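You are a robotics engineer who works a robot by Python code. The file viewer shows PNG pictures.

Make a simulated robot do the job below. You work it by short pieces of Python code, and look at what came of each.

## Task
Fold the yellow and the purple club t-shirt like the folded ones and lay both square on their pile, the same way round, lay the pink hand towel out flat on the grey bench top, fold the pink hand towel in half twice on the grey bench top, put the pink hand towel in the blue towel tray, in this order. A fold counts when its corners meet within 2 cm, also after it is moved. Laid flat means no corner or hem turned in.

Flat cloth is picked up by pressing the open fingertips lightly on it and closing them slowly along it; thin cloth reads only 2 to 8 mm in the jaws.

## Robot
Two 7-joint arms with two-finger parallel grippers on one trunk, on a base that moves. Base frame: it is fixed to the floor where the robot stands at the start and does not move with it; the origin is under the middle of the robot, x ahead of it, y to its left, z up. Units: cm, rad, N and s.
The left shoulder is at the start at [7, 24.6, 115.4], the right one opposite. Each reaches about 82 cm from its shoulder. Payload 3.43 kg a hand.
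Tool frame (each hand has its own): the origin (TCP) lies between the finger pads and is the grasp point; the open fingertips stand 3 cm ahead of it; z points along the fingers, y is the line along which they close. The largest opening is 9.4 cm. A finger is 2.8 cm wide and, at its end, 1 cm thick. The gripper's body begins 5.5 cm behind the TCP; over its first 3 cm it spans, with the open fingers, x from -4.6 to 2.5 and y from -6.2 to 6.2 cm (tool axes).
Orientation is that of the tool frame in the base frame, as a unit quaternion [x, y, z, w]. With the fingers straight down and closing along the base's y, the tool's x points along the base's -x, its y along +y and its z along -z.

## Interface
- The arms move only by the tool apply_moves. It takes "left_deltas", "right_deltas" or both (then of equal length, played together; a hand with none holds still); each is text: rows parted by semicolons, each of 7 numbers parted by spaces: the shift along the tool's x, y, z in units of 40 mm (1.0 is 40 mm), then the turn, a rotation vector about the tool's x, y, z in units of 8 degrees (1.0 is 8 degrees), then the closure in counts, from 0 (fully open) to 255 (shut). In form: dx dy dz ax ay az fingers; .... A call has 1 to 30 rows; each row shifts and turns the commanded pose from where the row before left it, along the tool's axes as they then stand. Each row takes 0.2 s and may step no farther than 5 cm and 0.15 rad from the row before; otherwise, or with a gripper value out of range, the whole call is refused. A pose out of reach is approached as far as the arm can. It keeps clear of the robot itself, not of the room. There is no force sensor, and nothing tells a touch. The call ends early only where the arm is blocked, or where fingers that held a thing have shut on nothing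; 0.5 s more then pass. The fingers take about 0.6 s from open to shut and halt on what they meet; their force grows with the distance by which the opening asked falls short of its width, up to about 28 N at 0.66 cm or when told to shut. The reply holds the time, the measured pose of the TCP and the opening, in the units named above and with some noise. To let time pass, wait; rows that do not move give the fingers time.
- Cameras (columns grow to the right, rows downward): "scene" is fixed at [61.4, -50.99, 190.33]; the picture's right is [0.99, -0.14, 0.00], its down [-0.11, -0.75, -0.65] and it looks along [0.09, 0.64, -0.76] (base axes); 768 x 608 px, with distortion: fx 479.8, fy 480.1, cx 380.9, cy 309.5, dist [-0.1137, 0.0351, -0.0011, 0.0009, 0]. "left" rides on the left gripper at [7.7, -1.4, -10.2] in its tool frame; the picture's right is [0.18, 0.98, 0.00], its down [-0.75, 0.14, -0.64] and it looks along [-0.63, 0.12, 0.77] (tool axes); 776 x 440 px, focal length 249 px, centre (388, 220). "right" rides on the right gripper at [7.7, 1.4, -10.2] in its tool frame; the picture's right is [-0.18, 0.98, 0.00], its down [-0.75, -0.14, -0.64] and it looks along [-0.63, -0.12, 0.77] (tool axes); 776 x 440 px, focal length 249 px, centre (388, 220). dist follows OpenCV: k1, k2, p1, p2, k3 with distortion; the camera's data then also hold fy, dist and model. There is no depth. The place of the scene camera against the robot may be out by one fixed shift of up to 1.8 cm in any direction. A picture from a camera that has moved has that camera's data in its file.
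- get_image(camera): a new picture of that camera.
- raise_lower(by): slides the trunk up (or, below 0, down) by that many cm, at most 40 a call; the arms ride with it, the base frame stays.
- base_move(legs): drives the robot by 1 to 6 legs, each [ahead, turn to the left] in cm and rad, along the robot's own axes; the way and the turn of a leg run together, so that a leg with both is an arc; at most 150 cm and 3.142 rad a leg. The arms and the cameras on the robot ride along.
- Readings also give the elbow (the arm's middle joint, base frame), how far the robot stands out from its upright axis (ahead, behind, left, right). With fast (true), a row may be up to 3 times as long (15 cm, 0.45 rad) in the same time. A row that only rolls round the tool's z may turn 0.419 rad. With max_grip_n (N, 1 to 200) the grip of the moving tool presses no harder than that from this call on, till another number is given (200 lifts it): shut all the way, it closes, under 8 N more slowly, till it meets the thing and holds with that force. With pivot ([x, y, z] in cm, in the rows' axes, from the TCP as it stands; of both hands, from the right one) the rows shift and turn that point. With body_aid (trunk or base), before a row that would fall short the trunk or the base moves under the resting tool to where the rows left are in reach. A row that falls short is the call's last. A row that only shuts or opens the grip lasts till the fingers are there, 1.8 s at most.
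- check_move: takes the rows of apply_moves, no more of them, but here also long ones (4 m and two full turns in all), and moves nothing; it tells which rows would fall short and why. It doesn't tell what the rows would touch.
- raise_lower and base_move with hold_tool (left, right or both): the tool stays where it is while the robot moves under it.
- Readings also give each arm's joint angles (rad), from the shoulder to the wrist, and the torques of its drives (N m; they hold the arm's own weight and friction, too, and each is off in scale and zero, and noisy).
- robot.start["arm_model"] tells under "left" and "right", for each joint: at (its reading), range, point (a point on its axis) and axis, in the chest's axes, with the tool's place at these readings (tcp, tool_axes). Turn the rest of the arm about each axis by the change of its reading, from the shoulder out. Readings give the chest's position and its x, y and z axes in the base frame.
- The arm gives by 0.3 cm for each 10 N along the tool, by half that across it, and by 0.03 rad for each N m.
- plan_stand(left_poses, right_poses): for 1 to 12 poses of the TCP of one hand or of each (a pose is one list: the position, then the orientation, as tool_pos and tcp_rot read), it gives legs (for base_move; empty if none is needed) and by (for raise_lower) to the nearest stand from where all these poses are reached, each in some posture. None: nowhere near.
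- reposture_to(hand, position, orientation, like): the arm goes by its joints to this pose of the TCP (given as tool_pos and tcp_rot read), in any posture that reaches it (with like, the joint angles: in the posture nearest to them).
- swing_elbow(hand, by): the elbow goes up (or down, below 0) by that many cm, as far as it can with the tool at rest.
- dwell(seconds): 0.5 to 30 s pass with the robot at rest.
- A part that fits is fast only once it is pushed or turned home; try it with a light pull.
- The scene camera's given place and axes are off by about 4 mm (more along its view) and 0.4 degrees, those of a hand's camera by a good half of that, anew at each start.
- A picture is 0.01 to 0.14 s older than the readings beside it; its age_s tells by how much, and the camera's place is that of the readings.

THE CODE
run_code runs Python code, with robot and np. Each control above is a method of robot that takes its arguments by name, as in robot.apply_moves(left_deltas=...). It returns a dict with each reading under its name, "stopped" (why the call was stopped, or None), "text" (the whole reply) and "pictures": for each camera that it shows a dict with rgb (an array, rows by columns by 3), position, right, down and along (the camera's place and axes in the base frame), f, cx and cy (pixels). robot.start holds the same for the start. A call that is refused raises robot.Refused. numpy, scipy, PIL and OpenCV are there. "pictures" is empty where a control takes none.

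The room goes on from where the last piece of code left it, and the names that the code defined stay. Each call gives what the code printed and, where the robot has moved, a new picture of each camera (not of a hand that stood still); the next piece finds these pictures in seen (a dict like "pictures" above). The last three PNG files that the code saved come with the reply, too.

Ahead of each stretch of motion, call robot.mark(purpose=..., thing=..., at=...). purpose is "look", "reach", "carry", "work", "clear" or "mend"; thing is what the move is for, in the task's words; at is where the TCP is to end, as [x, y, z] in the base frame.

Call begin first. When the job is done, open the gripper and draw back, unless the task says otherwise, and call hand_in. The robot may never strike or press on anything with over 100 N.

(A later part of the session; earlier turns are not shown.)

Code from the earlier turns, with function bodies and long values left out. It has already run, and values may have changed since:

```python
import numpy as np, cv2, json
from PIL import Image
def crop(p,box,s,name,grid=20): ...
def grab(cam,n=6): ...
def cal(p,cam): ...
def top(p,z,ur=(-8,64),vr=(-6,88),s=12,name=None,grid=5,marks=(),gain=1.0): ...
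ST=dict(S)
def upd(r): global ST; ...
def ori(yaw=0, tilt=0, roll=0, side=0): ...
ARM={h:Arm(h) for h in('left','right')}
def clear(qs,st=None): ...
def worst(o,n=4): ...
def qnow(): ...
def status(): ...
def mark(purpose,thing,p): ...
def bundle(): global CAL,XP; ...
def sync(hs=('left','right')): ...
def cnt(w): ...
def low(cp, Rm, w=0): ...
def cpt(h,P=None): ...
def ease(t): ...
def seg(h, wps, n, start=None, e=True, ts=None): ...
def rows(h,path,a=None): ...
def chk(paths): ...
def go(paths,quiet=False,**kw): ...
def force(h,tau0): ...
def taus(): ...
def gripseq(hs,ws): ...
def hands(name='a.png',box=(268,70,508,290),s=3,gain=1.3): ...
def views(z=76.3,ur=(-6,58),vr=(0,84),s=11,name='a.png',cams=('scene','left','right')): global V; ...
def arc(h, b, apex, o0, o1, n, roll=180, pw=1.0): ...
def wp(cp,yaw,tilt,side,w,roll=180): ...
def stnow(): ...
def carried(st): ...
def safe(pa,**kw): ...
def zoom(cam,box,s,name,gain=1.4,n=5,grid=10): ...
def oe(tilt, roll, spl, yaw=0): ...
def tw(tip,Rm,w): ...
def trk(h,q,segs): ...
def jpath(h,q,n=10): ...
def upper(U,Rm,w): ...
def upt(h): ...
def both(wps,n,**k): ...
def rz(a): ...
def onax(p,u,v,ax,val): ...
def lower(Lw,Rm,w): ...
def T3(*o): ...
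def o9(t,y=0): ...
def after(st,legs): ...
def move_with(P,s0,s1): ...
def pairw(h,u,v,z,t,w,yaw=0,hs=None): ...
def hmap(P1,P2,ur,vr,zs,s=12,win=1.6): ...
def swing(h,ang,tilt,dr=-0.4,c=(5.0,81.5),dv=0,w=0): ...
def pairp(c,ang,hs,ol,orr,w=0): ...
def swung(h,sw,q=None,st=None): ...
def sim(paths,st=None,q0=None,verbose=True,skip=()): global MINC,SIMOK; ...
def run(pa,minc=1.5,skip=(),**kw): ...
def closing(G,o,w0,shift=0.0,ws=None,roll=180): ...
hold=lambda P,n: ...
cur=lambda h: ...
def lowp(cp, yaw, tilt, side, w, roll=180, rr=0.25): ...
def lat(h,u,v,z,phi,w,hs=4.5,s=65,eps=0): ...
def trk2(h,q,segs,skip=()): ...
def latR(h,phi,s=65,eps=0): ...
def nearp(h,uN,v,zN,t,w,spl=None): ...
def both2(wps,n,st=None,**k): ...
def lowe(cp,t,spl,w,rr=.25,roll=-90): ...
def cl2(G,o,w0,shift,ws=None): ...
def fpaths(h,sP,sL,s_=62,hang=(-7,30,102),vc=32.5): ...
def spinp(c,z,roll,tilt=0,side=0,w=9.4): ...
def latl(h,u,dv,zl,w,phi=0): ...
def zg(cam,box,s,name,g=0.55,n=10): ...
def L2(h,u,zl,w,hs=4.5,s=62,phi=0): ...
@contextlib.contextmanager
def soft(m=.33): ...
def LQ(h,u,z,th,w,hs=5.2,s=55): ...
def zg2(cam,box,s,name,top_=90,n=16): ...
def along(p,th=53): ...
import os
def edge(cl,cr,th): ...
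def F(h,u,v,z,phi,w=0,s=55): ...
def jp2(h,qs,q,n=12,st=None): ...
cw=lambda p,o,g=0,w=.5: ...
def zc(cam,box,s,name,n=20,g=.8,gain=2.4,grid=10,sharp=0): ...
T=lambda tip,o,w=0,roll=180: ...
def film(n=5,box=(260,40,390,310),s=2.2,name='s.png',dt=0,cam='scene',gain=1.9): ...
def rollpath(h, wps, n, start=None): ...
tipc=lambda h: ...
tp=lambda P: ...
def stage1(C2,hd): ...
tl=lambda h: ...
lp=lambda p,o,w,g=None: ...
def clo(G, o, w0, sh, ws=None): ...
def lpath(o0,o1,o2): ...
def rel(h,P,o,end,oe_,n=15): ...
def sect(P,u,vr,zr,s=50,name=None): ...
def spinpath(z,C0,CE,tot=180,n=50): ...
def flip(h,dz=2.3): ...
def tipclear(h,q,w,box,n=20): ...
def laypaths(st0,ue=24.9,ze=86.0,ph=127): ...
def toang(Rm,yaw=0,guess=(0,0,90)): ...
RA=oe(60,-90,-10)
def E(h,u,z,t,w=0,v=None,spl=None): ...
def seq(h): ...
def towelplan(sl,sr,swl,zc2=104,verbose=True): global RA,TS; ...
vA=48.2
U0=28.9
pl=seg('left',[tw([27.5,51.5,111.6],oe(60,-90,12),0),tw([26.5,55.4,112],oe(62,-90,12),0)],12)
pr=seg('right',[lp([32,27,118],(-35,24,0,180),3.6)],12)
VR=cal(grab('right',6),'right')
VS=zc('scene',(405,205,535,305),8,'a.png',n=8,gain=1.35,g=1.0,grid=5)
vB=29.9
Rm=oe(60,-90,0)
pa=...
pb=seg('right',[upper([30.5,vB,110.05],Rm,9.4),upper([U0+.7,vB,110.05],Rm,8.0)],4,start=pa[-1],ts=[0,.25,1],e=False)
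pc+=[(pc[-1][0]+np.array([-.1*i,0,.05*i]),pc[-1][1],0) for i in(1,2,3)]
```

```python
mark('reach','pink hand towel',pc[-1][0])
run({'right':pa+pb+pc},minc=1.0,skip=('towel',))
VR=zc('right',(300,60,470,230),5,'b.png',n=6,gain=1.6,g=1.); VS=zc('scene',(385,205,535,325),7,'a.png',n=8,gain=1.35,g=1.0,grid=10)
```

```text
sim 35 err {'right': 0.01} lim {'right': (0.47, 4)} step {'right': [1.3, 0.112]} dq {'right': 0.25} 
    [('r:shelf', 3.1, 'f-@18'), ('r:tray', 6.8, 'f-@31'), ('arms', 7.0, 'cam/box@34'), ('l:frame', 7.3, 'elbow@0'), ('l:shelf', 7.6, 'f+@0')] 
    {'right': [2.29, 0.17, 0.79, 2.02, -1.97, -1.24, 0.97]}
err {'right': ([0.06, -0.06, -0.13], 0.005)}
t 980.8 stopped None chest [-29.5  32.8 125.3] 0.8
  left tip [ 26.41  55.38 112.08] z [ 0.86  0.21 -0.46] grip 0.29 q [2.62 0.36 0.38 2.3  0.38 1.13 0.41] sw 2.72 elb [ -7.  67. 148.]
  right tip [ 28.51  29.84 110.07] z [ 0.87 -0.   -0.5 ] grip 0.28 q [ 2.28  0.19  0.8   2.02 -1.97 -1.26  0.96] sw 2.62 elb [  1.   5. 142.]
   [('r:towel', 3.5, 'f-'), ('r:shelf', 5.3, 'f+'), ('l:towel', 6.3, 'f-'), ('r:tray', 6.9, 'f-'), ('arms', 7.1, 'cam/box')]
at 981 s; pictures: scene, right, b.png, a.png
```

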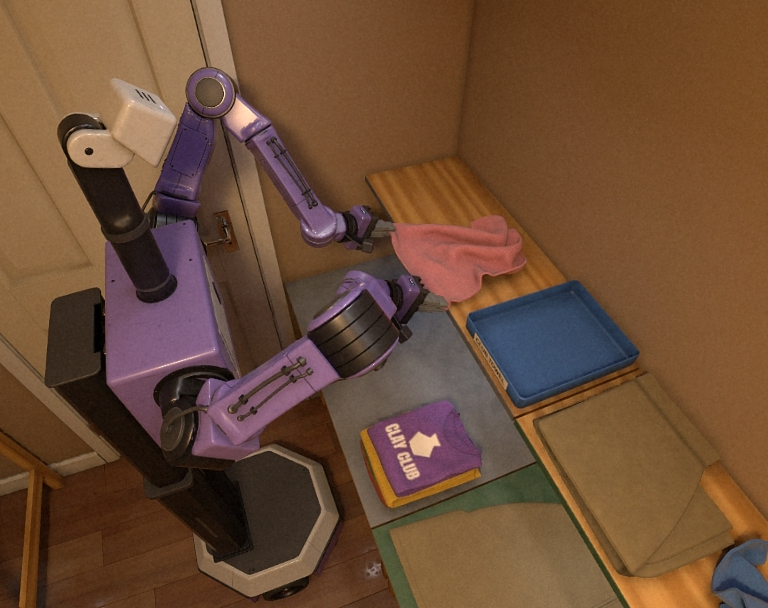

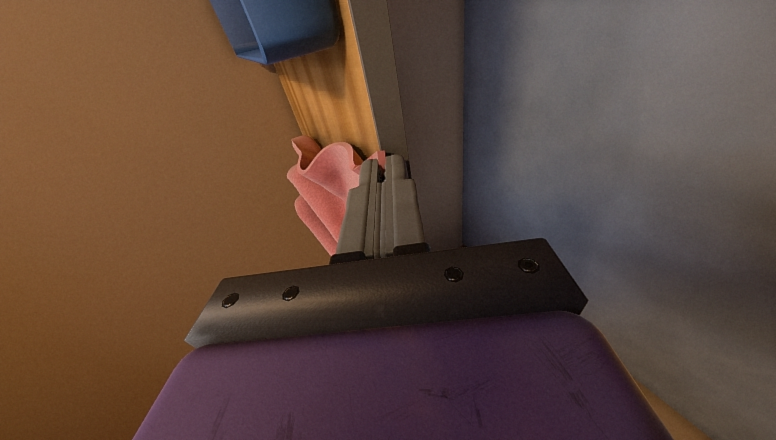

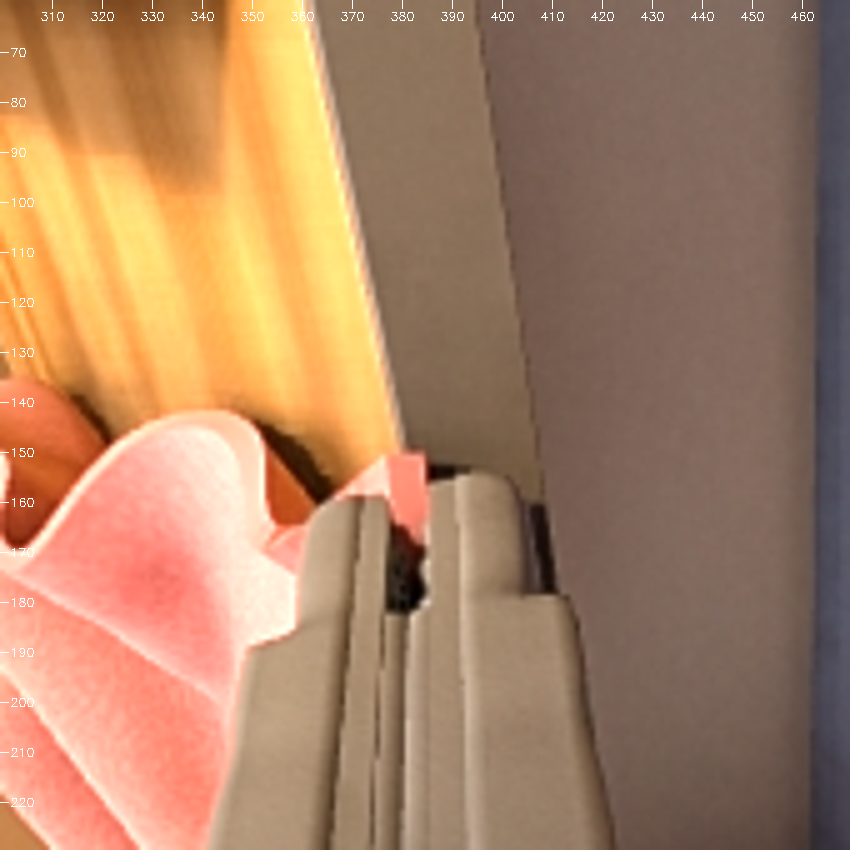

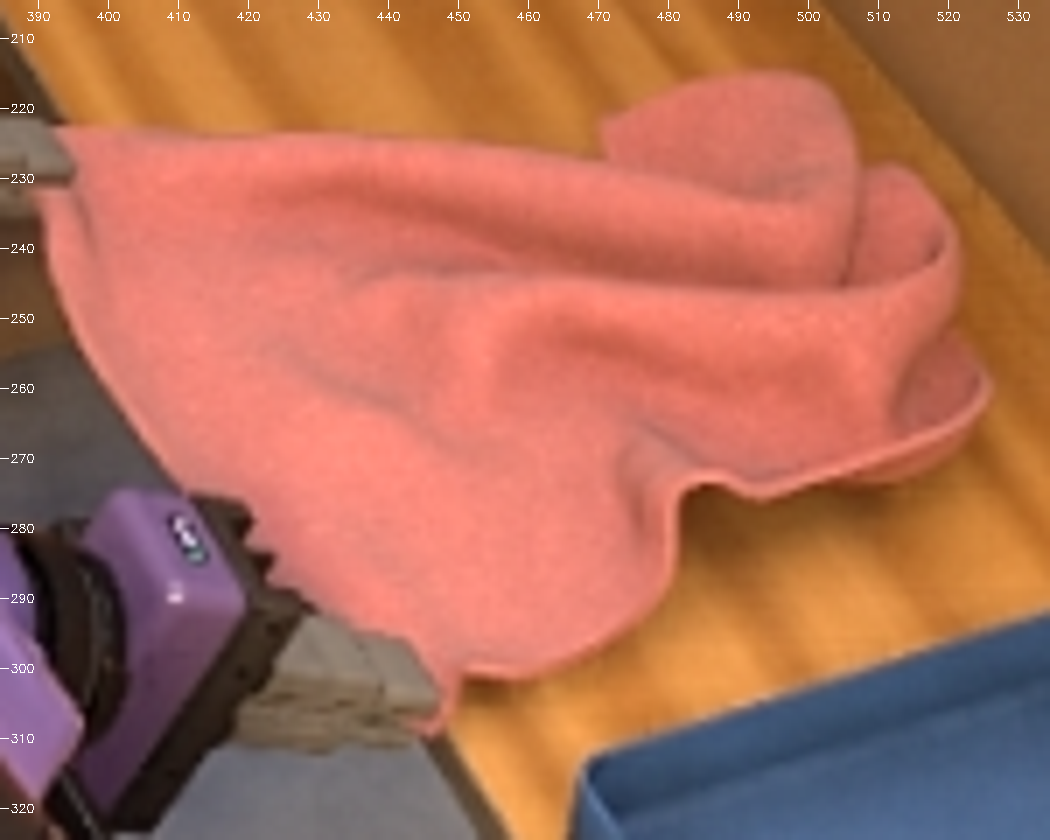

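```python
TV={'left':55.2,'right':29.4}; TS={'left':10,'right':-10}
sT=stnow()
for uu,zz,tl_ in((34,127,80),(32,124,75)):
    b={'left':seg('left',[E('left',28.5,118,69),E('left',uu,zz,tl_)],14),'right':seg('right',[E('right',29.5,117,58,spl=-4),E('right',uu,zz,52)],14)}
    s1=after(sT,[[-37,0]])[:3]+(100,)
    c={h:seg(h,[E(h,-3,85,48)],14,start=move_with(b[h][-1],sT,s1)) for h in ARM}; s2=after(s1,[[41.5,0]])
    d={h:seg(h,[E(h,46,80,48),E(h,49,77.3,47),E(h,52.5,77.8,47,2.2),E(h,42,81,50,3)],20,start=move_with(c[h][-1],s1,s2)) for h in ARM}
    with soft():
        q=sim(b,skip=('towel',)); q=sim(c,s1,q); print([worst(clear(q,after(s1,[[x,0]])),2) for x in(15,25,33)]); q=sim(d,s2,q,skip=('bench','towel'))
```

```text
sim 14 err {'left': 0.01, 'right': 0.01} lim {'left': (0.21, 1), 'right': (0.5, 4)} step {'left': [1.5, 0.03], 'right': [1.7, 0.022]} dq {'left': 0.03, 'right': 0.07} 
    [('r:shelf', 5.5, 'f+@0'), ('l:frame', 6.1, 'elbow@6'), ('arms', 6.3, 'cam/box@12'), ('r:tray', 7.1, 'f-@0'), ('l:shelf', 7.5, 'f+@0')] 
    {'left': [2.75, 0.39, 0.41, 2.1, 0.31, 1.07, 0.39], 'right': [2.43, 0.17, 0.98, 1.56, -1.26, -1.37, 0.25]}
sim 14 err {'left': 0.01, 'right': 0.01} lim {'left': (0.23, 1), 'right': (0.47, 2)} step {'left': [1.4, 0.053], 'right': [1.6, 0.007]} dq {'left': 0.06, 'right': 0.02} 
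    [('arms', 5.4, 'cam/box@9'), ('l:wall', 8.9, 'elbow@0'), ('l:handle', 12.8, 'fa1@13'), ('r:pile', 15.4, 'body-@13'), ('r:bench', 15.8, 'body+@13')] 
    {'left': [2.5, 0.33, 0.39, 1.91, 0.95, 0.75, -0.0], 'right': [2.21, 0.07, 0.84, 1.62, -1.51, -1.22, 0.49]}
[[('arms', 5.5, 'cam/box'), ('r:pile', 6.8, 'cam')], [('arms', 5.5, 'cam/box'), ('r:pile', 6.1, 'cam')], [('arms', 5.5, 'cam/box'), ('r:pile', 6.2, 'cam')]]
sim 20 err {'left': 0.01, 'right': 0.01} lim {'left': (0.49, 1), 'right': (0.29, 2)} step {'left': [2.2, 0.008], 'right': [2.2, 0.008]} dq {'left': 0.15, 'right': 0.18} 
    [('r:pile', 1.9, 'cam@19'), ('l:shelf', 3.1, 'fa1@12'), ('r:shelf', 4.2, 'fa2@5'), ('arms', 5.5, 'cam/box@17'), ('r:tray', 6.0, 'fa1@15')] 
    {'left': [2.33, 0.26, 0.39, 1.76, 0.82, 0.72, 0.14], 'right': [2.09, 0.03, 0.77, 1.49, -1.64, -1.14, 0.51]}
sim 14 err {'left': 0.01, 'right': 0.01} lim {'left': (0.21, 1), 'right': (0.5, 4)} step {'left': [1.2, 0.024], 'right': [1.4, 0.025]} dq {'left': 0.02, 'right': 0.07} 
    [('r:shelf', 5.5, 'f+@0'), ('arms', 5.9, 'cam/box@13'), ('l:frame', 6.1, 'elbow@8'), ('r:tray', 7.0, 'f-@0'), ('l:shelf', 7.5, 'f+@0')] 
    {'left': [2.76, 0.4, 0.4, 2.16, 0.37, 1.06, 0.37], 'right': [2.45, 0.18, 0.96, 1.68, -1.31, -1.36, 0.37]}
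sim 14 err {'left': 0.01, 'right': 0.01} lim {'left': (0.22, 1), 'right': (0.48, 2)} step {'left': [1.2, 0.044], 'right': [1.3, 0.007]} dq {'left': 0.06, 'right': 0.02} 
    [('arms', 5.4, 'cam/box@8'), ('l:wall', 8.7, 'elbow@0'), ('l:handle', 12.7, 'fa1@13'), ('r:pile', 15.4, 'body-@13'), ('r:bench', 15.8, 'body+@13')] 
    {'left': [2.5, 0.33, 0.4, 1.91, 0.95, 0.75, -0.01], 'right': [2.2, 0.08, 0.84, 1.62, -1.51, -1.22, 0.49]}
[[('arms', 5.5, 'cam/box'), ('r:pile', 6.8, 'cam')], [('arms', 5.5, 'cam/box'), ('r:pile', 6.1, 'cam')], [('arms', 5.5, 'cam/box'), ('r:pile', 6.2, 'cam')]]
sim 20 err {'left': 0.01, 'right': 0.01} lim {'left': (0.49, 1), 'right': (0.29, 2)} step {'left': [2.2, 0.008], 'right': [2.2, 0.008]} dq {'left': 0.15, 'right': 0.18} 
    [('r:pile', 1.9, 'cam@19'), ('l:shelf', 3.1, 'fa1@12'), ('r:shelf', 4.2, 'fa2@5'), ('arms', 5.5, 'cam/box@17'), ('r:tray', 6.0, 'fa1@15')] 
    {'left': [2.32, 0.26, 0.39, 1.76, 0.82, 0.72, 0.14], 'right': [2.08, 0.03, 0.78, 1.49, -1.64, -1.15, 0.51]}
at 981 s; pictures: none, as the robot has not moved
```

```python
b={'left':seg('left',[E('left',28.5,118,69),E('left',34,128,80)],14),'right':seg('right',[E('right',29.5,117,58,spl=-4),E('right',34,128,52)],14)}
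mark('carry','pink hand towel',[47,29.4,79])
if run(b,skip=('towel',),quiet=True):
    print(ST['left_grip_width'],ST['right_grip_width'])
    r=upd(robot.base_move(legs=[[-38,0]])); upd(robot.dwell(seconds=1.0)); sync(); status()
    VS=zc('scene',(220,120,480,440),3.4,'a.png',n=3,gain=1.4,g=1.0,grid=20)
```

```text
sim 14 err {'left': 0.01, 'right': 0} lim {'left': (0.19, 1), 'right': (0.5, 4)} step {'left': [1.6, 0.03], 'right': [1.8, 0.022]} dq {'left': 0.03, 'right': 0.07} 
    [('r:shelf', 5.5, 'f+@0'), ('l:frame', 6.1, 'elbow@7'), ('arms', 6.3, 'cam/box@13'), ('r:tray', 7.0, 'f-@0'), ('l:shelf', 7.5, 'f+@0')] 
    {'left': [2.77, 0.4, 0.42, 2.09, 0.34, 1.05, 0.37], 'right': [2.44, 0.17, 0.99, 1.54, -1.24, -1.38, 0.23]}
0.29 0.27
t 987.9 stopped None chest [-67.7  32.3 125.4] 0.9
  left tip [ -4.3   54.67 128.03] z [ 0.97  0.18 -0.17] grip 0.29 q [2.77 0.4  0.42 2.09 0.34 1.06 0.36] sw 2.7 elb [-49.  67. 150.]
  right tip [ -4.19  28.98 127.9 ] z [ 0.78 -0.17 -0.61] grip 0.27 q [ 2.44  0.17  0.99  1.54 -1.24 -1.38  0.23] sw 2.62 elb [-40.   6. 146.]
   [('arms', 6.3, 'cam/box'), ('l:wall', 8.9, 'elbow'), ('r:chest', 17.7, 'elbow'), ('l:chest', 20.2, 'fa1'), ('l:frame', 23.5, 'box')]
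at 989 s; pictures: scene, right, left, a.png
```

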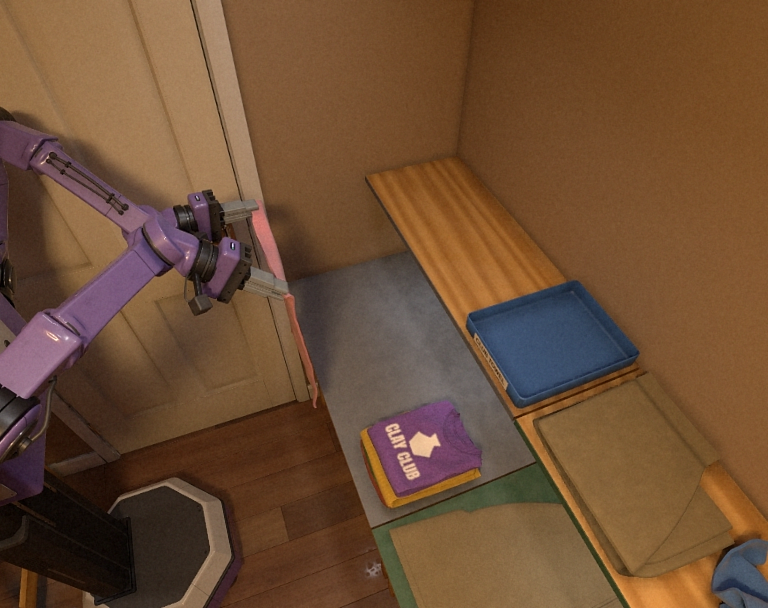

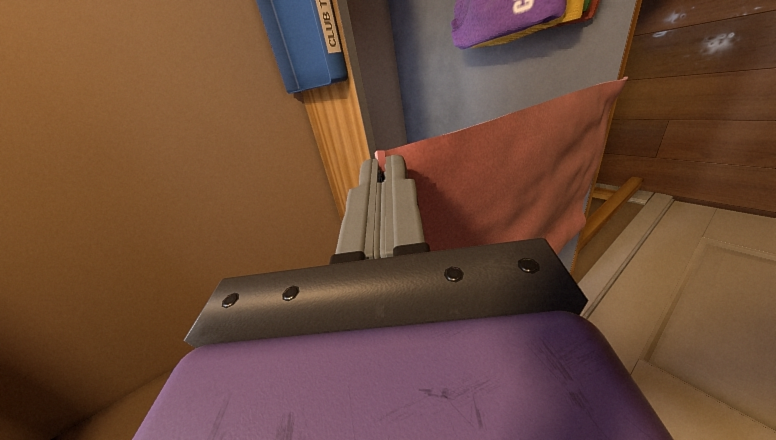

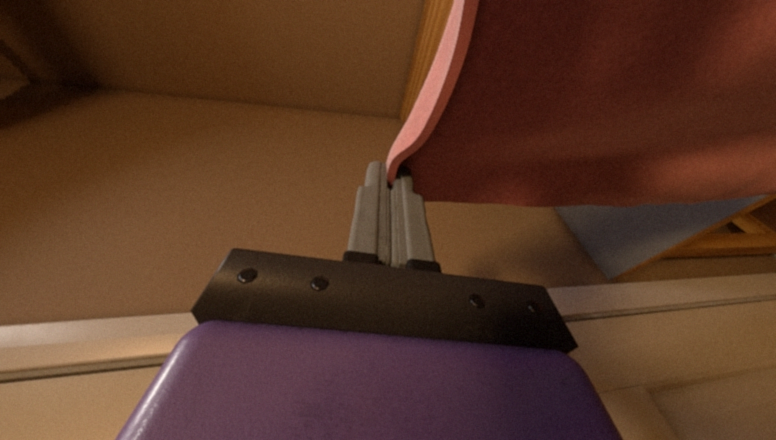

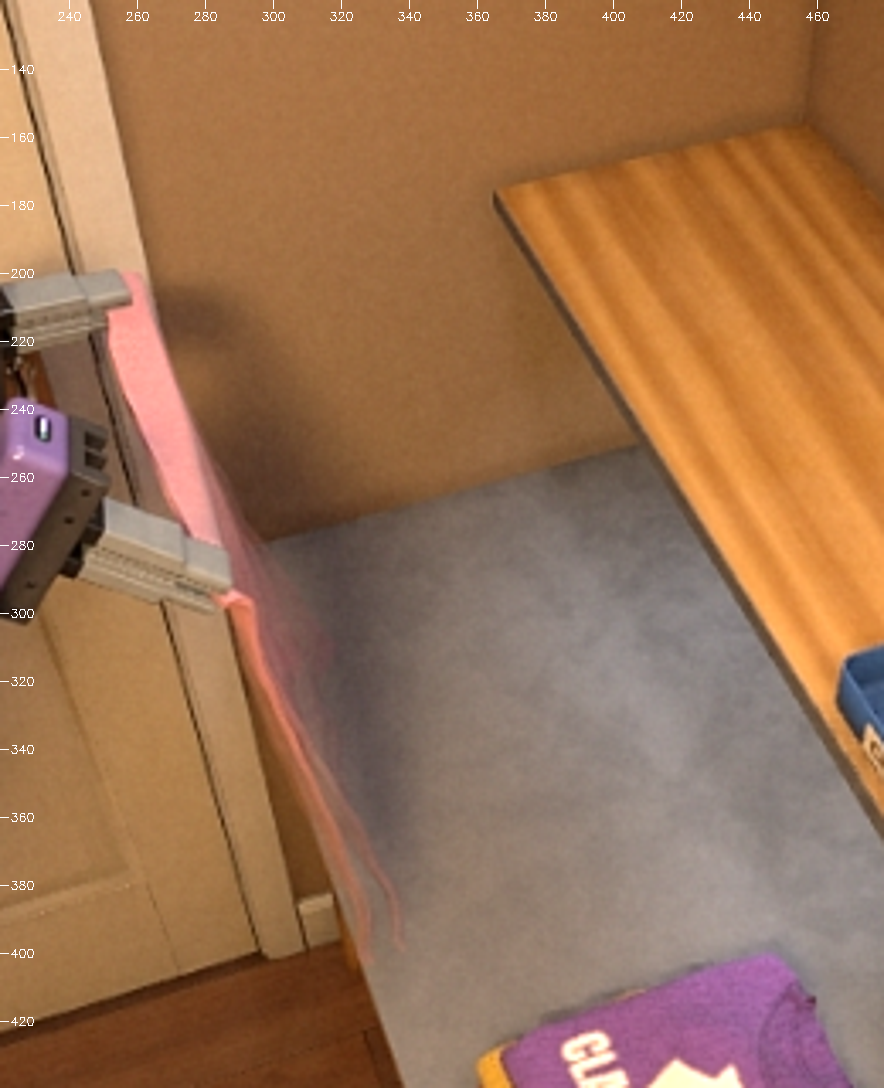

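```python
upd(robot.dwell(seconds=3))
for i in range(3):
    VR=cal(grab('right',1),'right'); VS=cal(grab('scene',1),'scene')
    crop(VR,(520,40,700,260),4,'r%d.png'%i,10)
crop(VS,(250,260,360,430),6,'b.png',10)
Image.fromarray(np.hstack([np.array(Image.open('r%d.png'%i)) for i in range(3)])).save('a.png')
for i in range(3): os.remove('r%d.png'%i)
```

```text
at 995 s; pictures: scene, b.png
```

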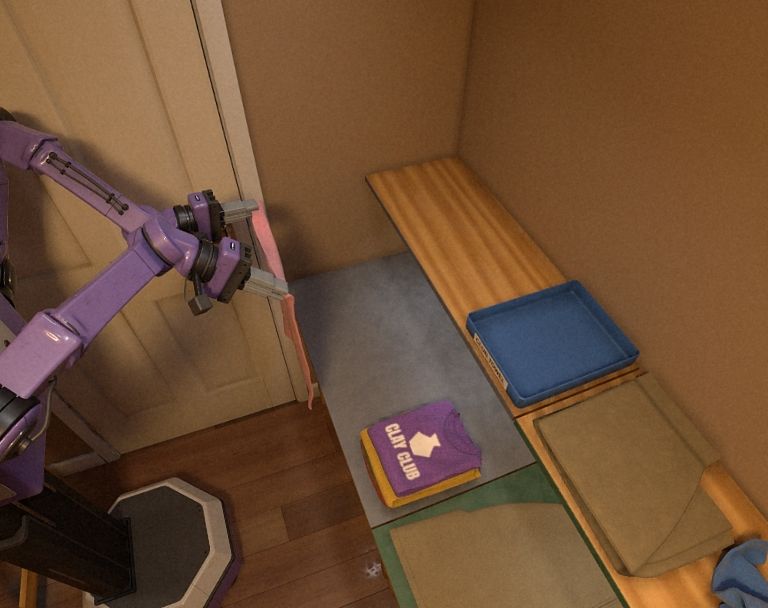

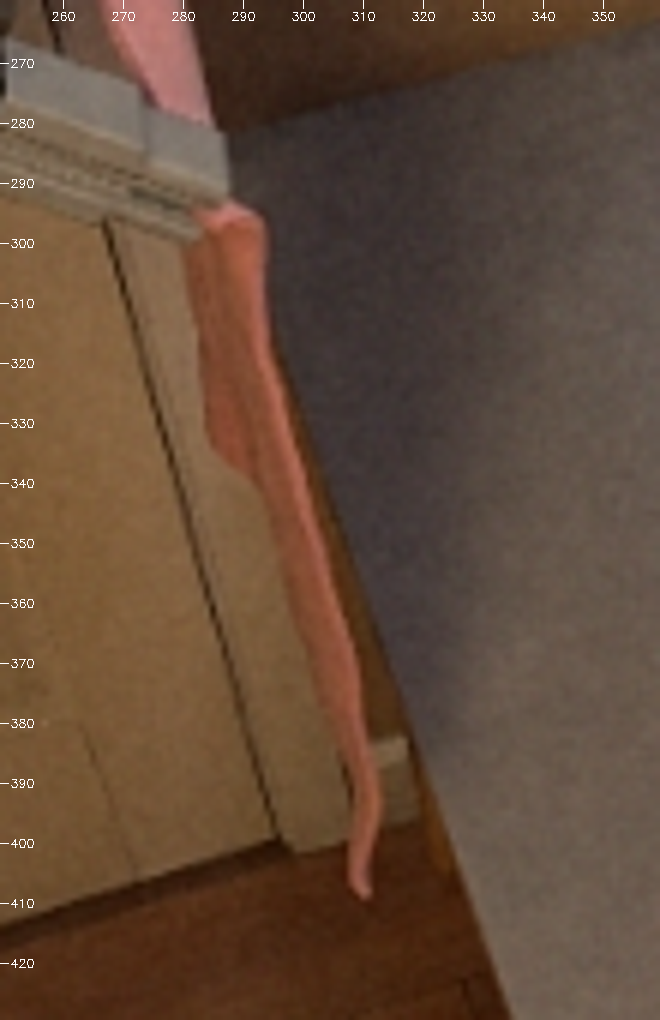

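```python
print([onax(VS,310,409,1,v).round(1) for v in(26.5,27.3,28)])
upd(robot.raise_lower(by=-25.4)); sync()
s1=stnow(); print(np.round(s1,1))
TV={'left':55.1,'right':29.3}
c={h:seg(h,[E(h,-3.5,85,48,v=TV[h]-.5)],14) for h in ARM}
if run(c,skip=('towel',)):
    VS=zc('scene',(220,240,400,460),4.5,'a.png',n=2,gain=1.6,g=1.0,grid=20)
```

```text
[array([-5. , 26.5, 90.1]), array([-5. , 27.3, 88.6]), array([-4.9, 28. , 87.4])]
[-67.7  32.3   0.9  99.9]
sim 14 err {'left': 0.01, 'right': 0.01} lim {'left': (0.2, 1), 'right': (0.49, 2)} step {'left': [1.5, 0.053], 'right': [1.6, 0.006]} dq {'left': 0.06, 'right': 0.03} 
    [('arms', 5.3, 'cam/box@8'), ('l:wall', 8.9, 'elbow@0'), ('l:handle', 13.3, 'fa1@13'), ('r:pile', 15.5, 'body-@13'), ('r:bench', 16.1, 'body+@13')] 
    {'left': [2.47, 0.32, 0.41, 1.87, 0.97, 0.75, -0.03], 'right': [2.2, 0.09, 0.83, 1.61, -1.52, -1.21, 0.47]}
err {'left': ([0.03, 0.01, -0.09], 0.001), 'right': ([0.05, -0.05, -0.08], 0.007)}
t 1002.1 stopped None chest [-67.7  32.2 100. ] 0.9
  left tip [-3.47 54.61 84.91] z [ 0.73  0.17 -0.66] grip 0.29 q [ 2.47  0.32  0.42  1.87  0.96  0.76 -0.03] sw 2.69 elb [-42.  65. 120.]
  right tip [-3.45 28.75 84.93] z [ 0.73 -0.17 -0.66] grip 0.27 q [ 2.2   0.08  0.83  1.61 -1.52 -1.2   0.47] sw 2.62 elb [-36.   8. 116.]
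   [('arms', 5.4, 'cam/box'), ('l:wall', 10.8, 'elbow'), ('l:handle', 13.2, 'fa0'), ('r:pile', 15.4, 'body-'), ('r:bench', 16.0, 'body+')]
at 1003 s; pictures: scene, right, left, a.png
```

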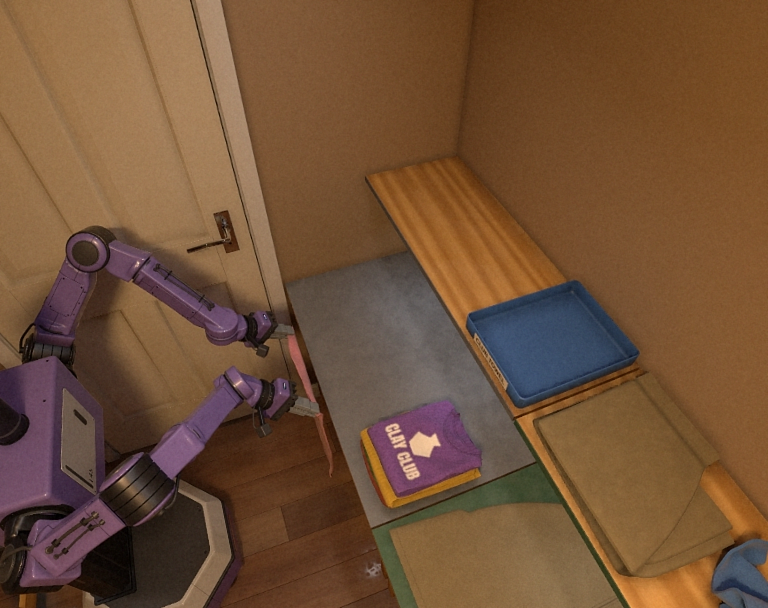

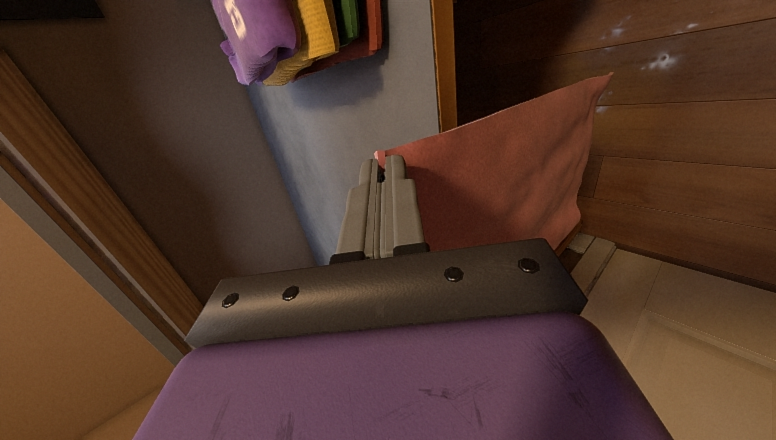

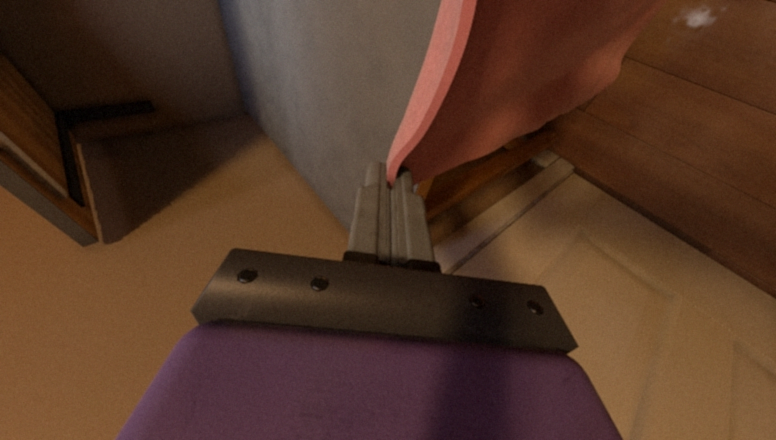

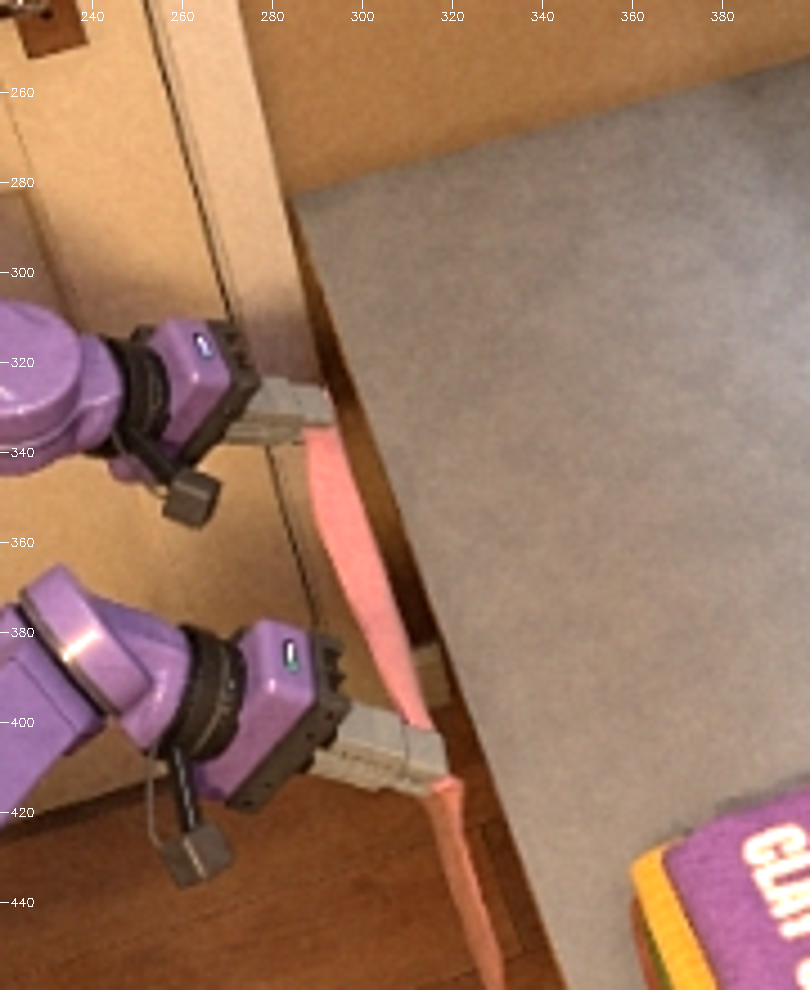

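```python
s1=stnow(); s2=after(s1,[[35,0]]); cs=carried(s2)
TV={'left':55.7,'right':29.9}; TS={'left':10,'right':-14}
d={h:seg(h,[E(h,38,81,47),E(h,41,77.6,46),E(h,45,77.8,44,2.2),E(h,45,82,48,3)],16,start=cs[h]) for h in ARM}
with soft(): sim(d,s2,qnow(),skip=('bench','towel'))
r=upd(robot.base_move(legs=[[35,0]])); upd(robot.dwell(seconds=0.5)); sync(); status()
VS=cal(grab('scene',3),'scene'); top(VS,76.2,(-8,46),(18,66),18,'a.png',gain=1.4)
```

```text
sim 16 err {'left': 0.01, 'right': 0.01} lim {'left': (0.51, 1), 'right': (0.17, 2)} step {'left': [2.0, 0.019], 'right': [2.1, 0.02]} dq {'left': 0.16, 'right': 0.23} 
    [('r:pile', 1.5, 'cam@8'), ('arms', 4.5, 'cam/box@11'), ('l:shelf', 4.9, 'fa3@15'), ('r:shelf', 5.8, 'wrist@15'), ('l:handle', 8.3, 'ua2@3')] 
    {'left': [2.06, 0.2, 0.5, 1.17, 1.34, 0.64, -0.48], 'right': [1.77, -0.18, 0.85, 0.68, -1.42, -1.14, -0.05]}
t 1006.5 stopped None chest [-32.4  32.7  99.9] 0.6
  left tip [31.91 54.78 84.95] z [ 0.73  0.17 -0.66] grip 0.29 q [ 2.47  0.32  0.42  1.87  0.96  0.76 -0.03] sw 2.69 elb [ -6.  66. 120.]
  right tip [31.78 28.87 84.89] z [ 0.73 -0.18 -0.66] grip 0.27 q [ 2.2   0.08  0.82  1.6  -1.51 -1.2   0.47] sw 2.62 elb [ -1.   8. 116.]
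   [('arms', 5.5, 'cam/box'), ('r:pile', 5.8, 'cam'), ('l:frame', 8.6, 'elbow'), ('l:handle', 8.6, 'ua2'), ('l:shelf', 10.0, 'wrist')]
at 1007 s; pictures: scene, right, left, a.png
```

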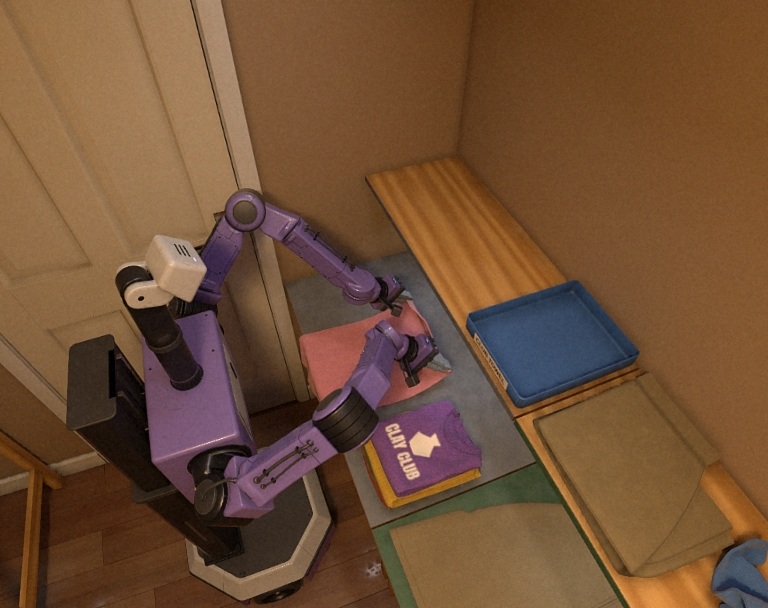

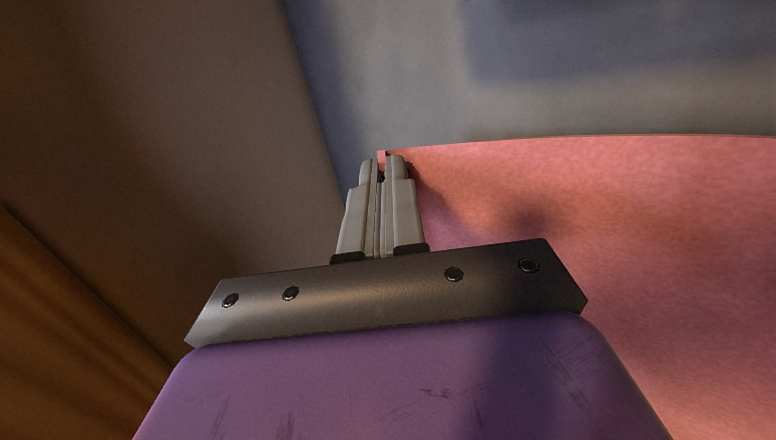

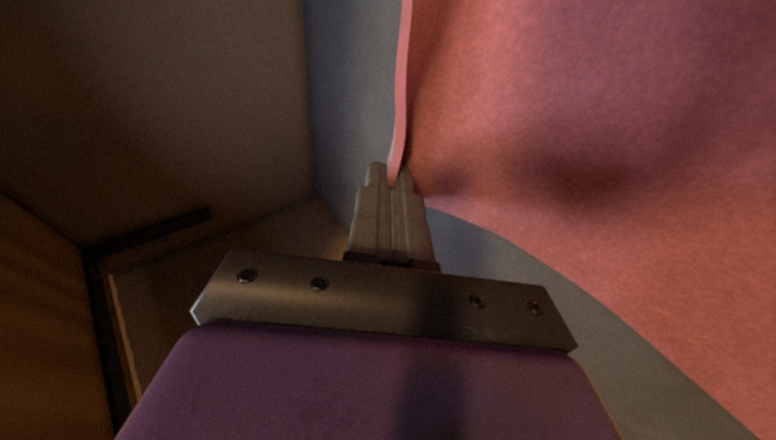

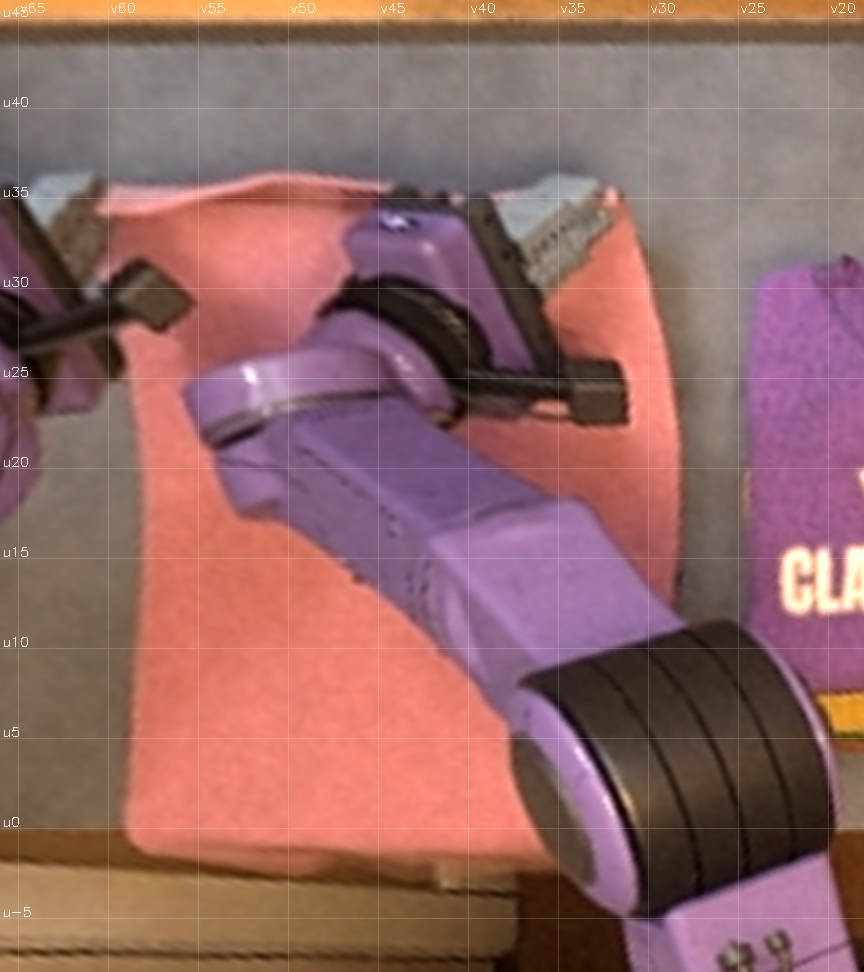

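```python
TV={'left':56.3,'right':30.3}; DU={'left':0,'right':.8}
d={h:seg(h,[E(h,37.5+DU[h],82,47),E(h,40.5+DU[h],77.8,46)],12) for h in ARM}
run(d,skip=('bench','towel'),minc=1.5)
VS=cal(grab('scene',3),'scene'); top(VS,76.2,(-8,46),(18,66),18,'a.png',gain=1.4)
```

```text
sim 12 err {'left': 0.01, 'right': 0.01} lim {'left': (0.51, 1), 'right': (0.27, 2)} step {'left': [1.2, 0.004], 'right': [1.3, 0.012]} dq {'left': 0.05, 'right': 0.08} 
    [('r:pile', 2.0, 'cam@11'), ('arms', 4.6, 'cam/box@10'), ('r:shelf', 7.2, 'wrist@5'), ('l:shelf', 7.6, 'wrist@5'), ('l:handle', 8.2, 'ua2@5')] 
    {'left': [2.12, 0.25, 0.43, 1.42, 1.1, 0.63, -0.19], 'right': [1.81, -0.14, 0.8, 0.93, -1.47, -1.15, 0.15]}
err {'left': ([-0.02, -0.05, 0.03], 0.006), 'right': ([0.02, 0.0, 0.01], 0.007)}
t 1012.8 stopped None chest [-32.4  32.7 100. ] 0.6
  left tip [40.49 56.26 77.84] z [ 0.71  0.18 -0.68] grip 0.29 q [ 2.12  0.25  0.44  1.42  1.09  0.63 -0.19] sw 2.67 elb [ -0.  64. 112.]
  right tip [41.33 30.31 77.82] z [ 0.7  -0.24 -0.67] grip 0.27 q [ 1.82 -0.14  0.78  0.94 -1.47 -1.13  0.16] sw 2.55 elb [  3.  15. 105.]
   [('r:pile', 2.0, 'cam'), ('r:bench', 3.7, 'body+'), ('l:bench', 4.1, 'body+'), ('arms', 4.6, 'cam/box'), ('l:handle', 8.6, 'ua2')]
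at 1013 s; pictures: scene, right, left, a.png
```

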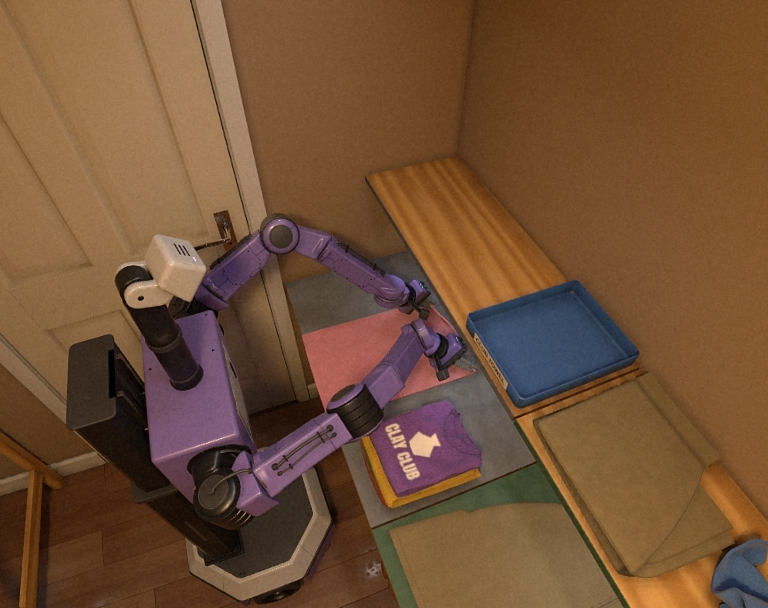

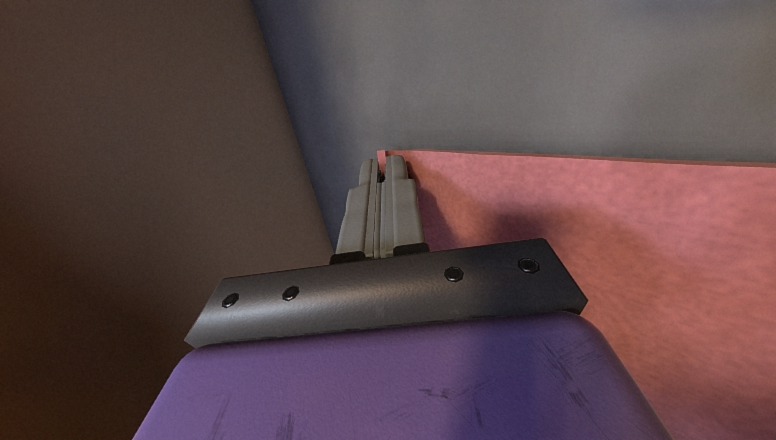

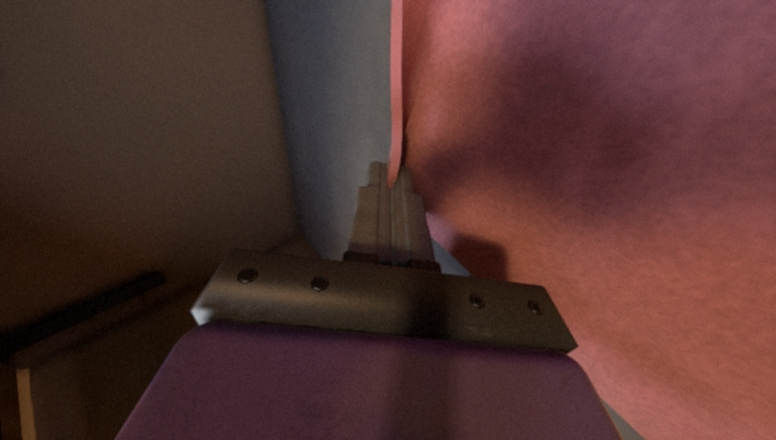

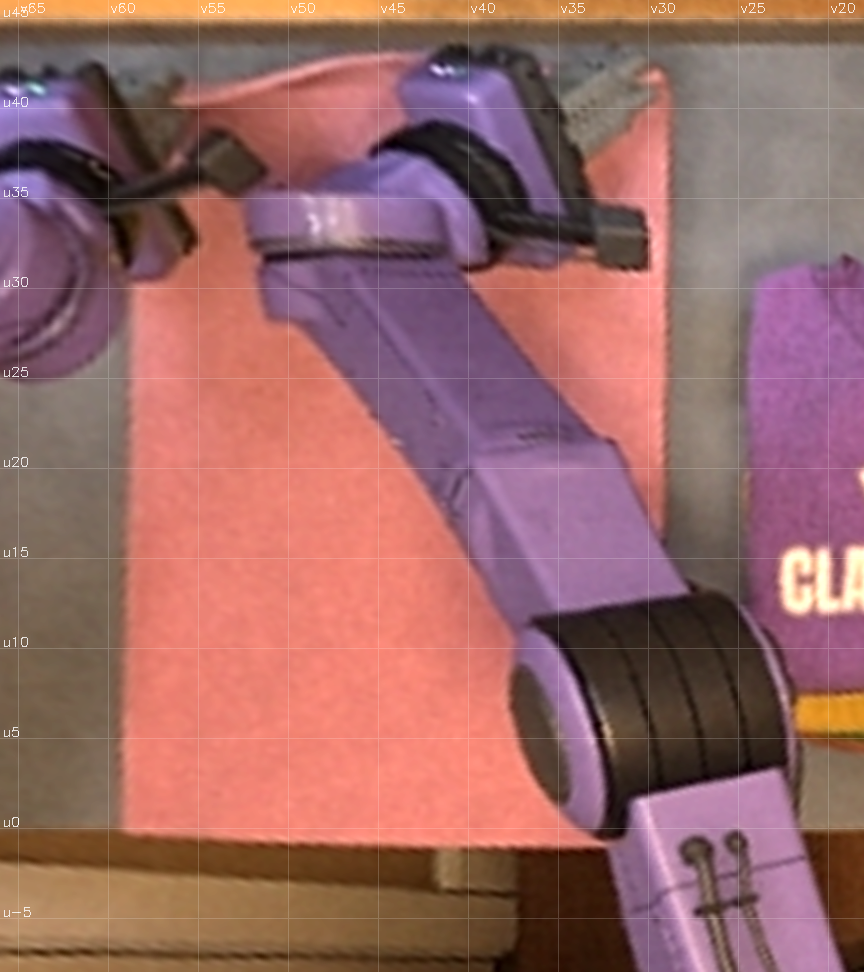

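```python
UE={'left':42.2,'right':43.6}; SE={'left':(10,8),'right':(-11,-4)}
d={h:seg(h,[E(h,UE[h],77.7,46,spl=SE[h][0])],4) for h in ARM}
d={h:d[h]+seg(h,[E(h,UE[h]+.9,78.45,46,2.2,spl=SE[h][0]),E(h,UE[h]+3.6,78.6,46,2.2,spl=SE[h][1]),E(h,UE[h]+3.0,82,50,2.6,spl=SE[h][1]),E(h,38,84.5,52,4,spl=SE[h][1])],19,start=d[h][-1],ts=[0,.2,.5,.68,1],e=False) for h in ARM}
mark('work','pink hand towel',d['right'][12][0])
run(d,skip=('bench','towel'),minc=1.5)
VS=cal(grab('scene',3),'scene'); top(VS,76.2,(-8,46),(18,66),18,'a.png',gain=1.4)
VL=cal(grab('left',4),'left'); VR=cal(grab('right',4),'right')
Image.fromarray(np.hstack([top(VL,76.2,(30,50),(44,64),28,grid=2,gain=1.8),top(VR,76.2,(30,50),(24,44),28,grid=2,gain=1.8)])).save('b.png')
```

```text
sim 23 err {'left': 0.01, 'right': 0.01} lim {'left': (0.63, 2), 'right': (0.24, 2)} step {'left': [1.8, 0.02], 'right': [2.1, 0.021]} dq {'left': 0.09, 'right': 0.12} 
    [('r:pile', 1.7, 'cam@1'), ('arms', 4.7, 'cam/box@0'), ('r:shelf', 4.9, 'wrist@19'), ('l:shelf', 5.2, 'fa3@17'), ('l:handle', 7.7, 'ua2@22')] 
    {'left': [2.32, 0.33, 0.42, 1.65, 0.9, 0.65, -0.01], 'right': [2.11, 0.04, 0.77, 1.4, -1.66, -0.97, 0.36]}
err {'left': ([-0.03, -0.01, -0.05], 0.004), 'right': ([0.04, -0.01, 0.03], 0.005)}
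t 1018.5 stopped None chest [-32.4  32.7 100. ] 0.6
  left tip [37.96 56.29 84.44] z [ 0.78  0.14 -0.61] grip 4.0 q [ 2.33  0.33  0.42  1.66  0.9   0.65 -0.02] sw 2.64 elb [ -4.  66. 117.]
  right tip [38.04 30.29 84.52] z [ 0.78 -0.07 -0.62] grip 4.03 q [ 2.1   0.05  0.79  1.4  -1.67 -0.98  0.35] sw 2.59 elb [  1.   9. 113.]
   [('r:pile', 4.3, 'cam'), ('r:shelf', 7.1, 'wrist'), ('l:shelf', 7.2, 'wrist'), ('arms', 7.5, 'cam/box'), ('l:handle', 7.6, 'ua2')]
at 1019 s; pictures: scene, right, left, a.png, b.png
```

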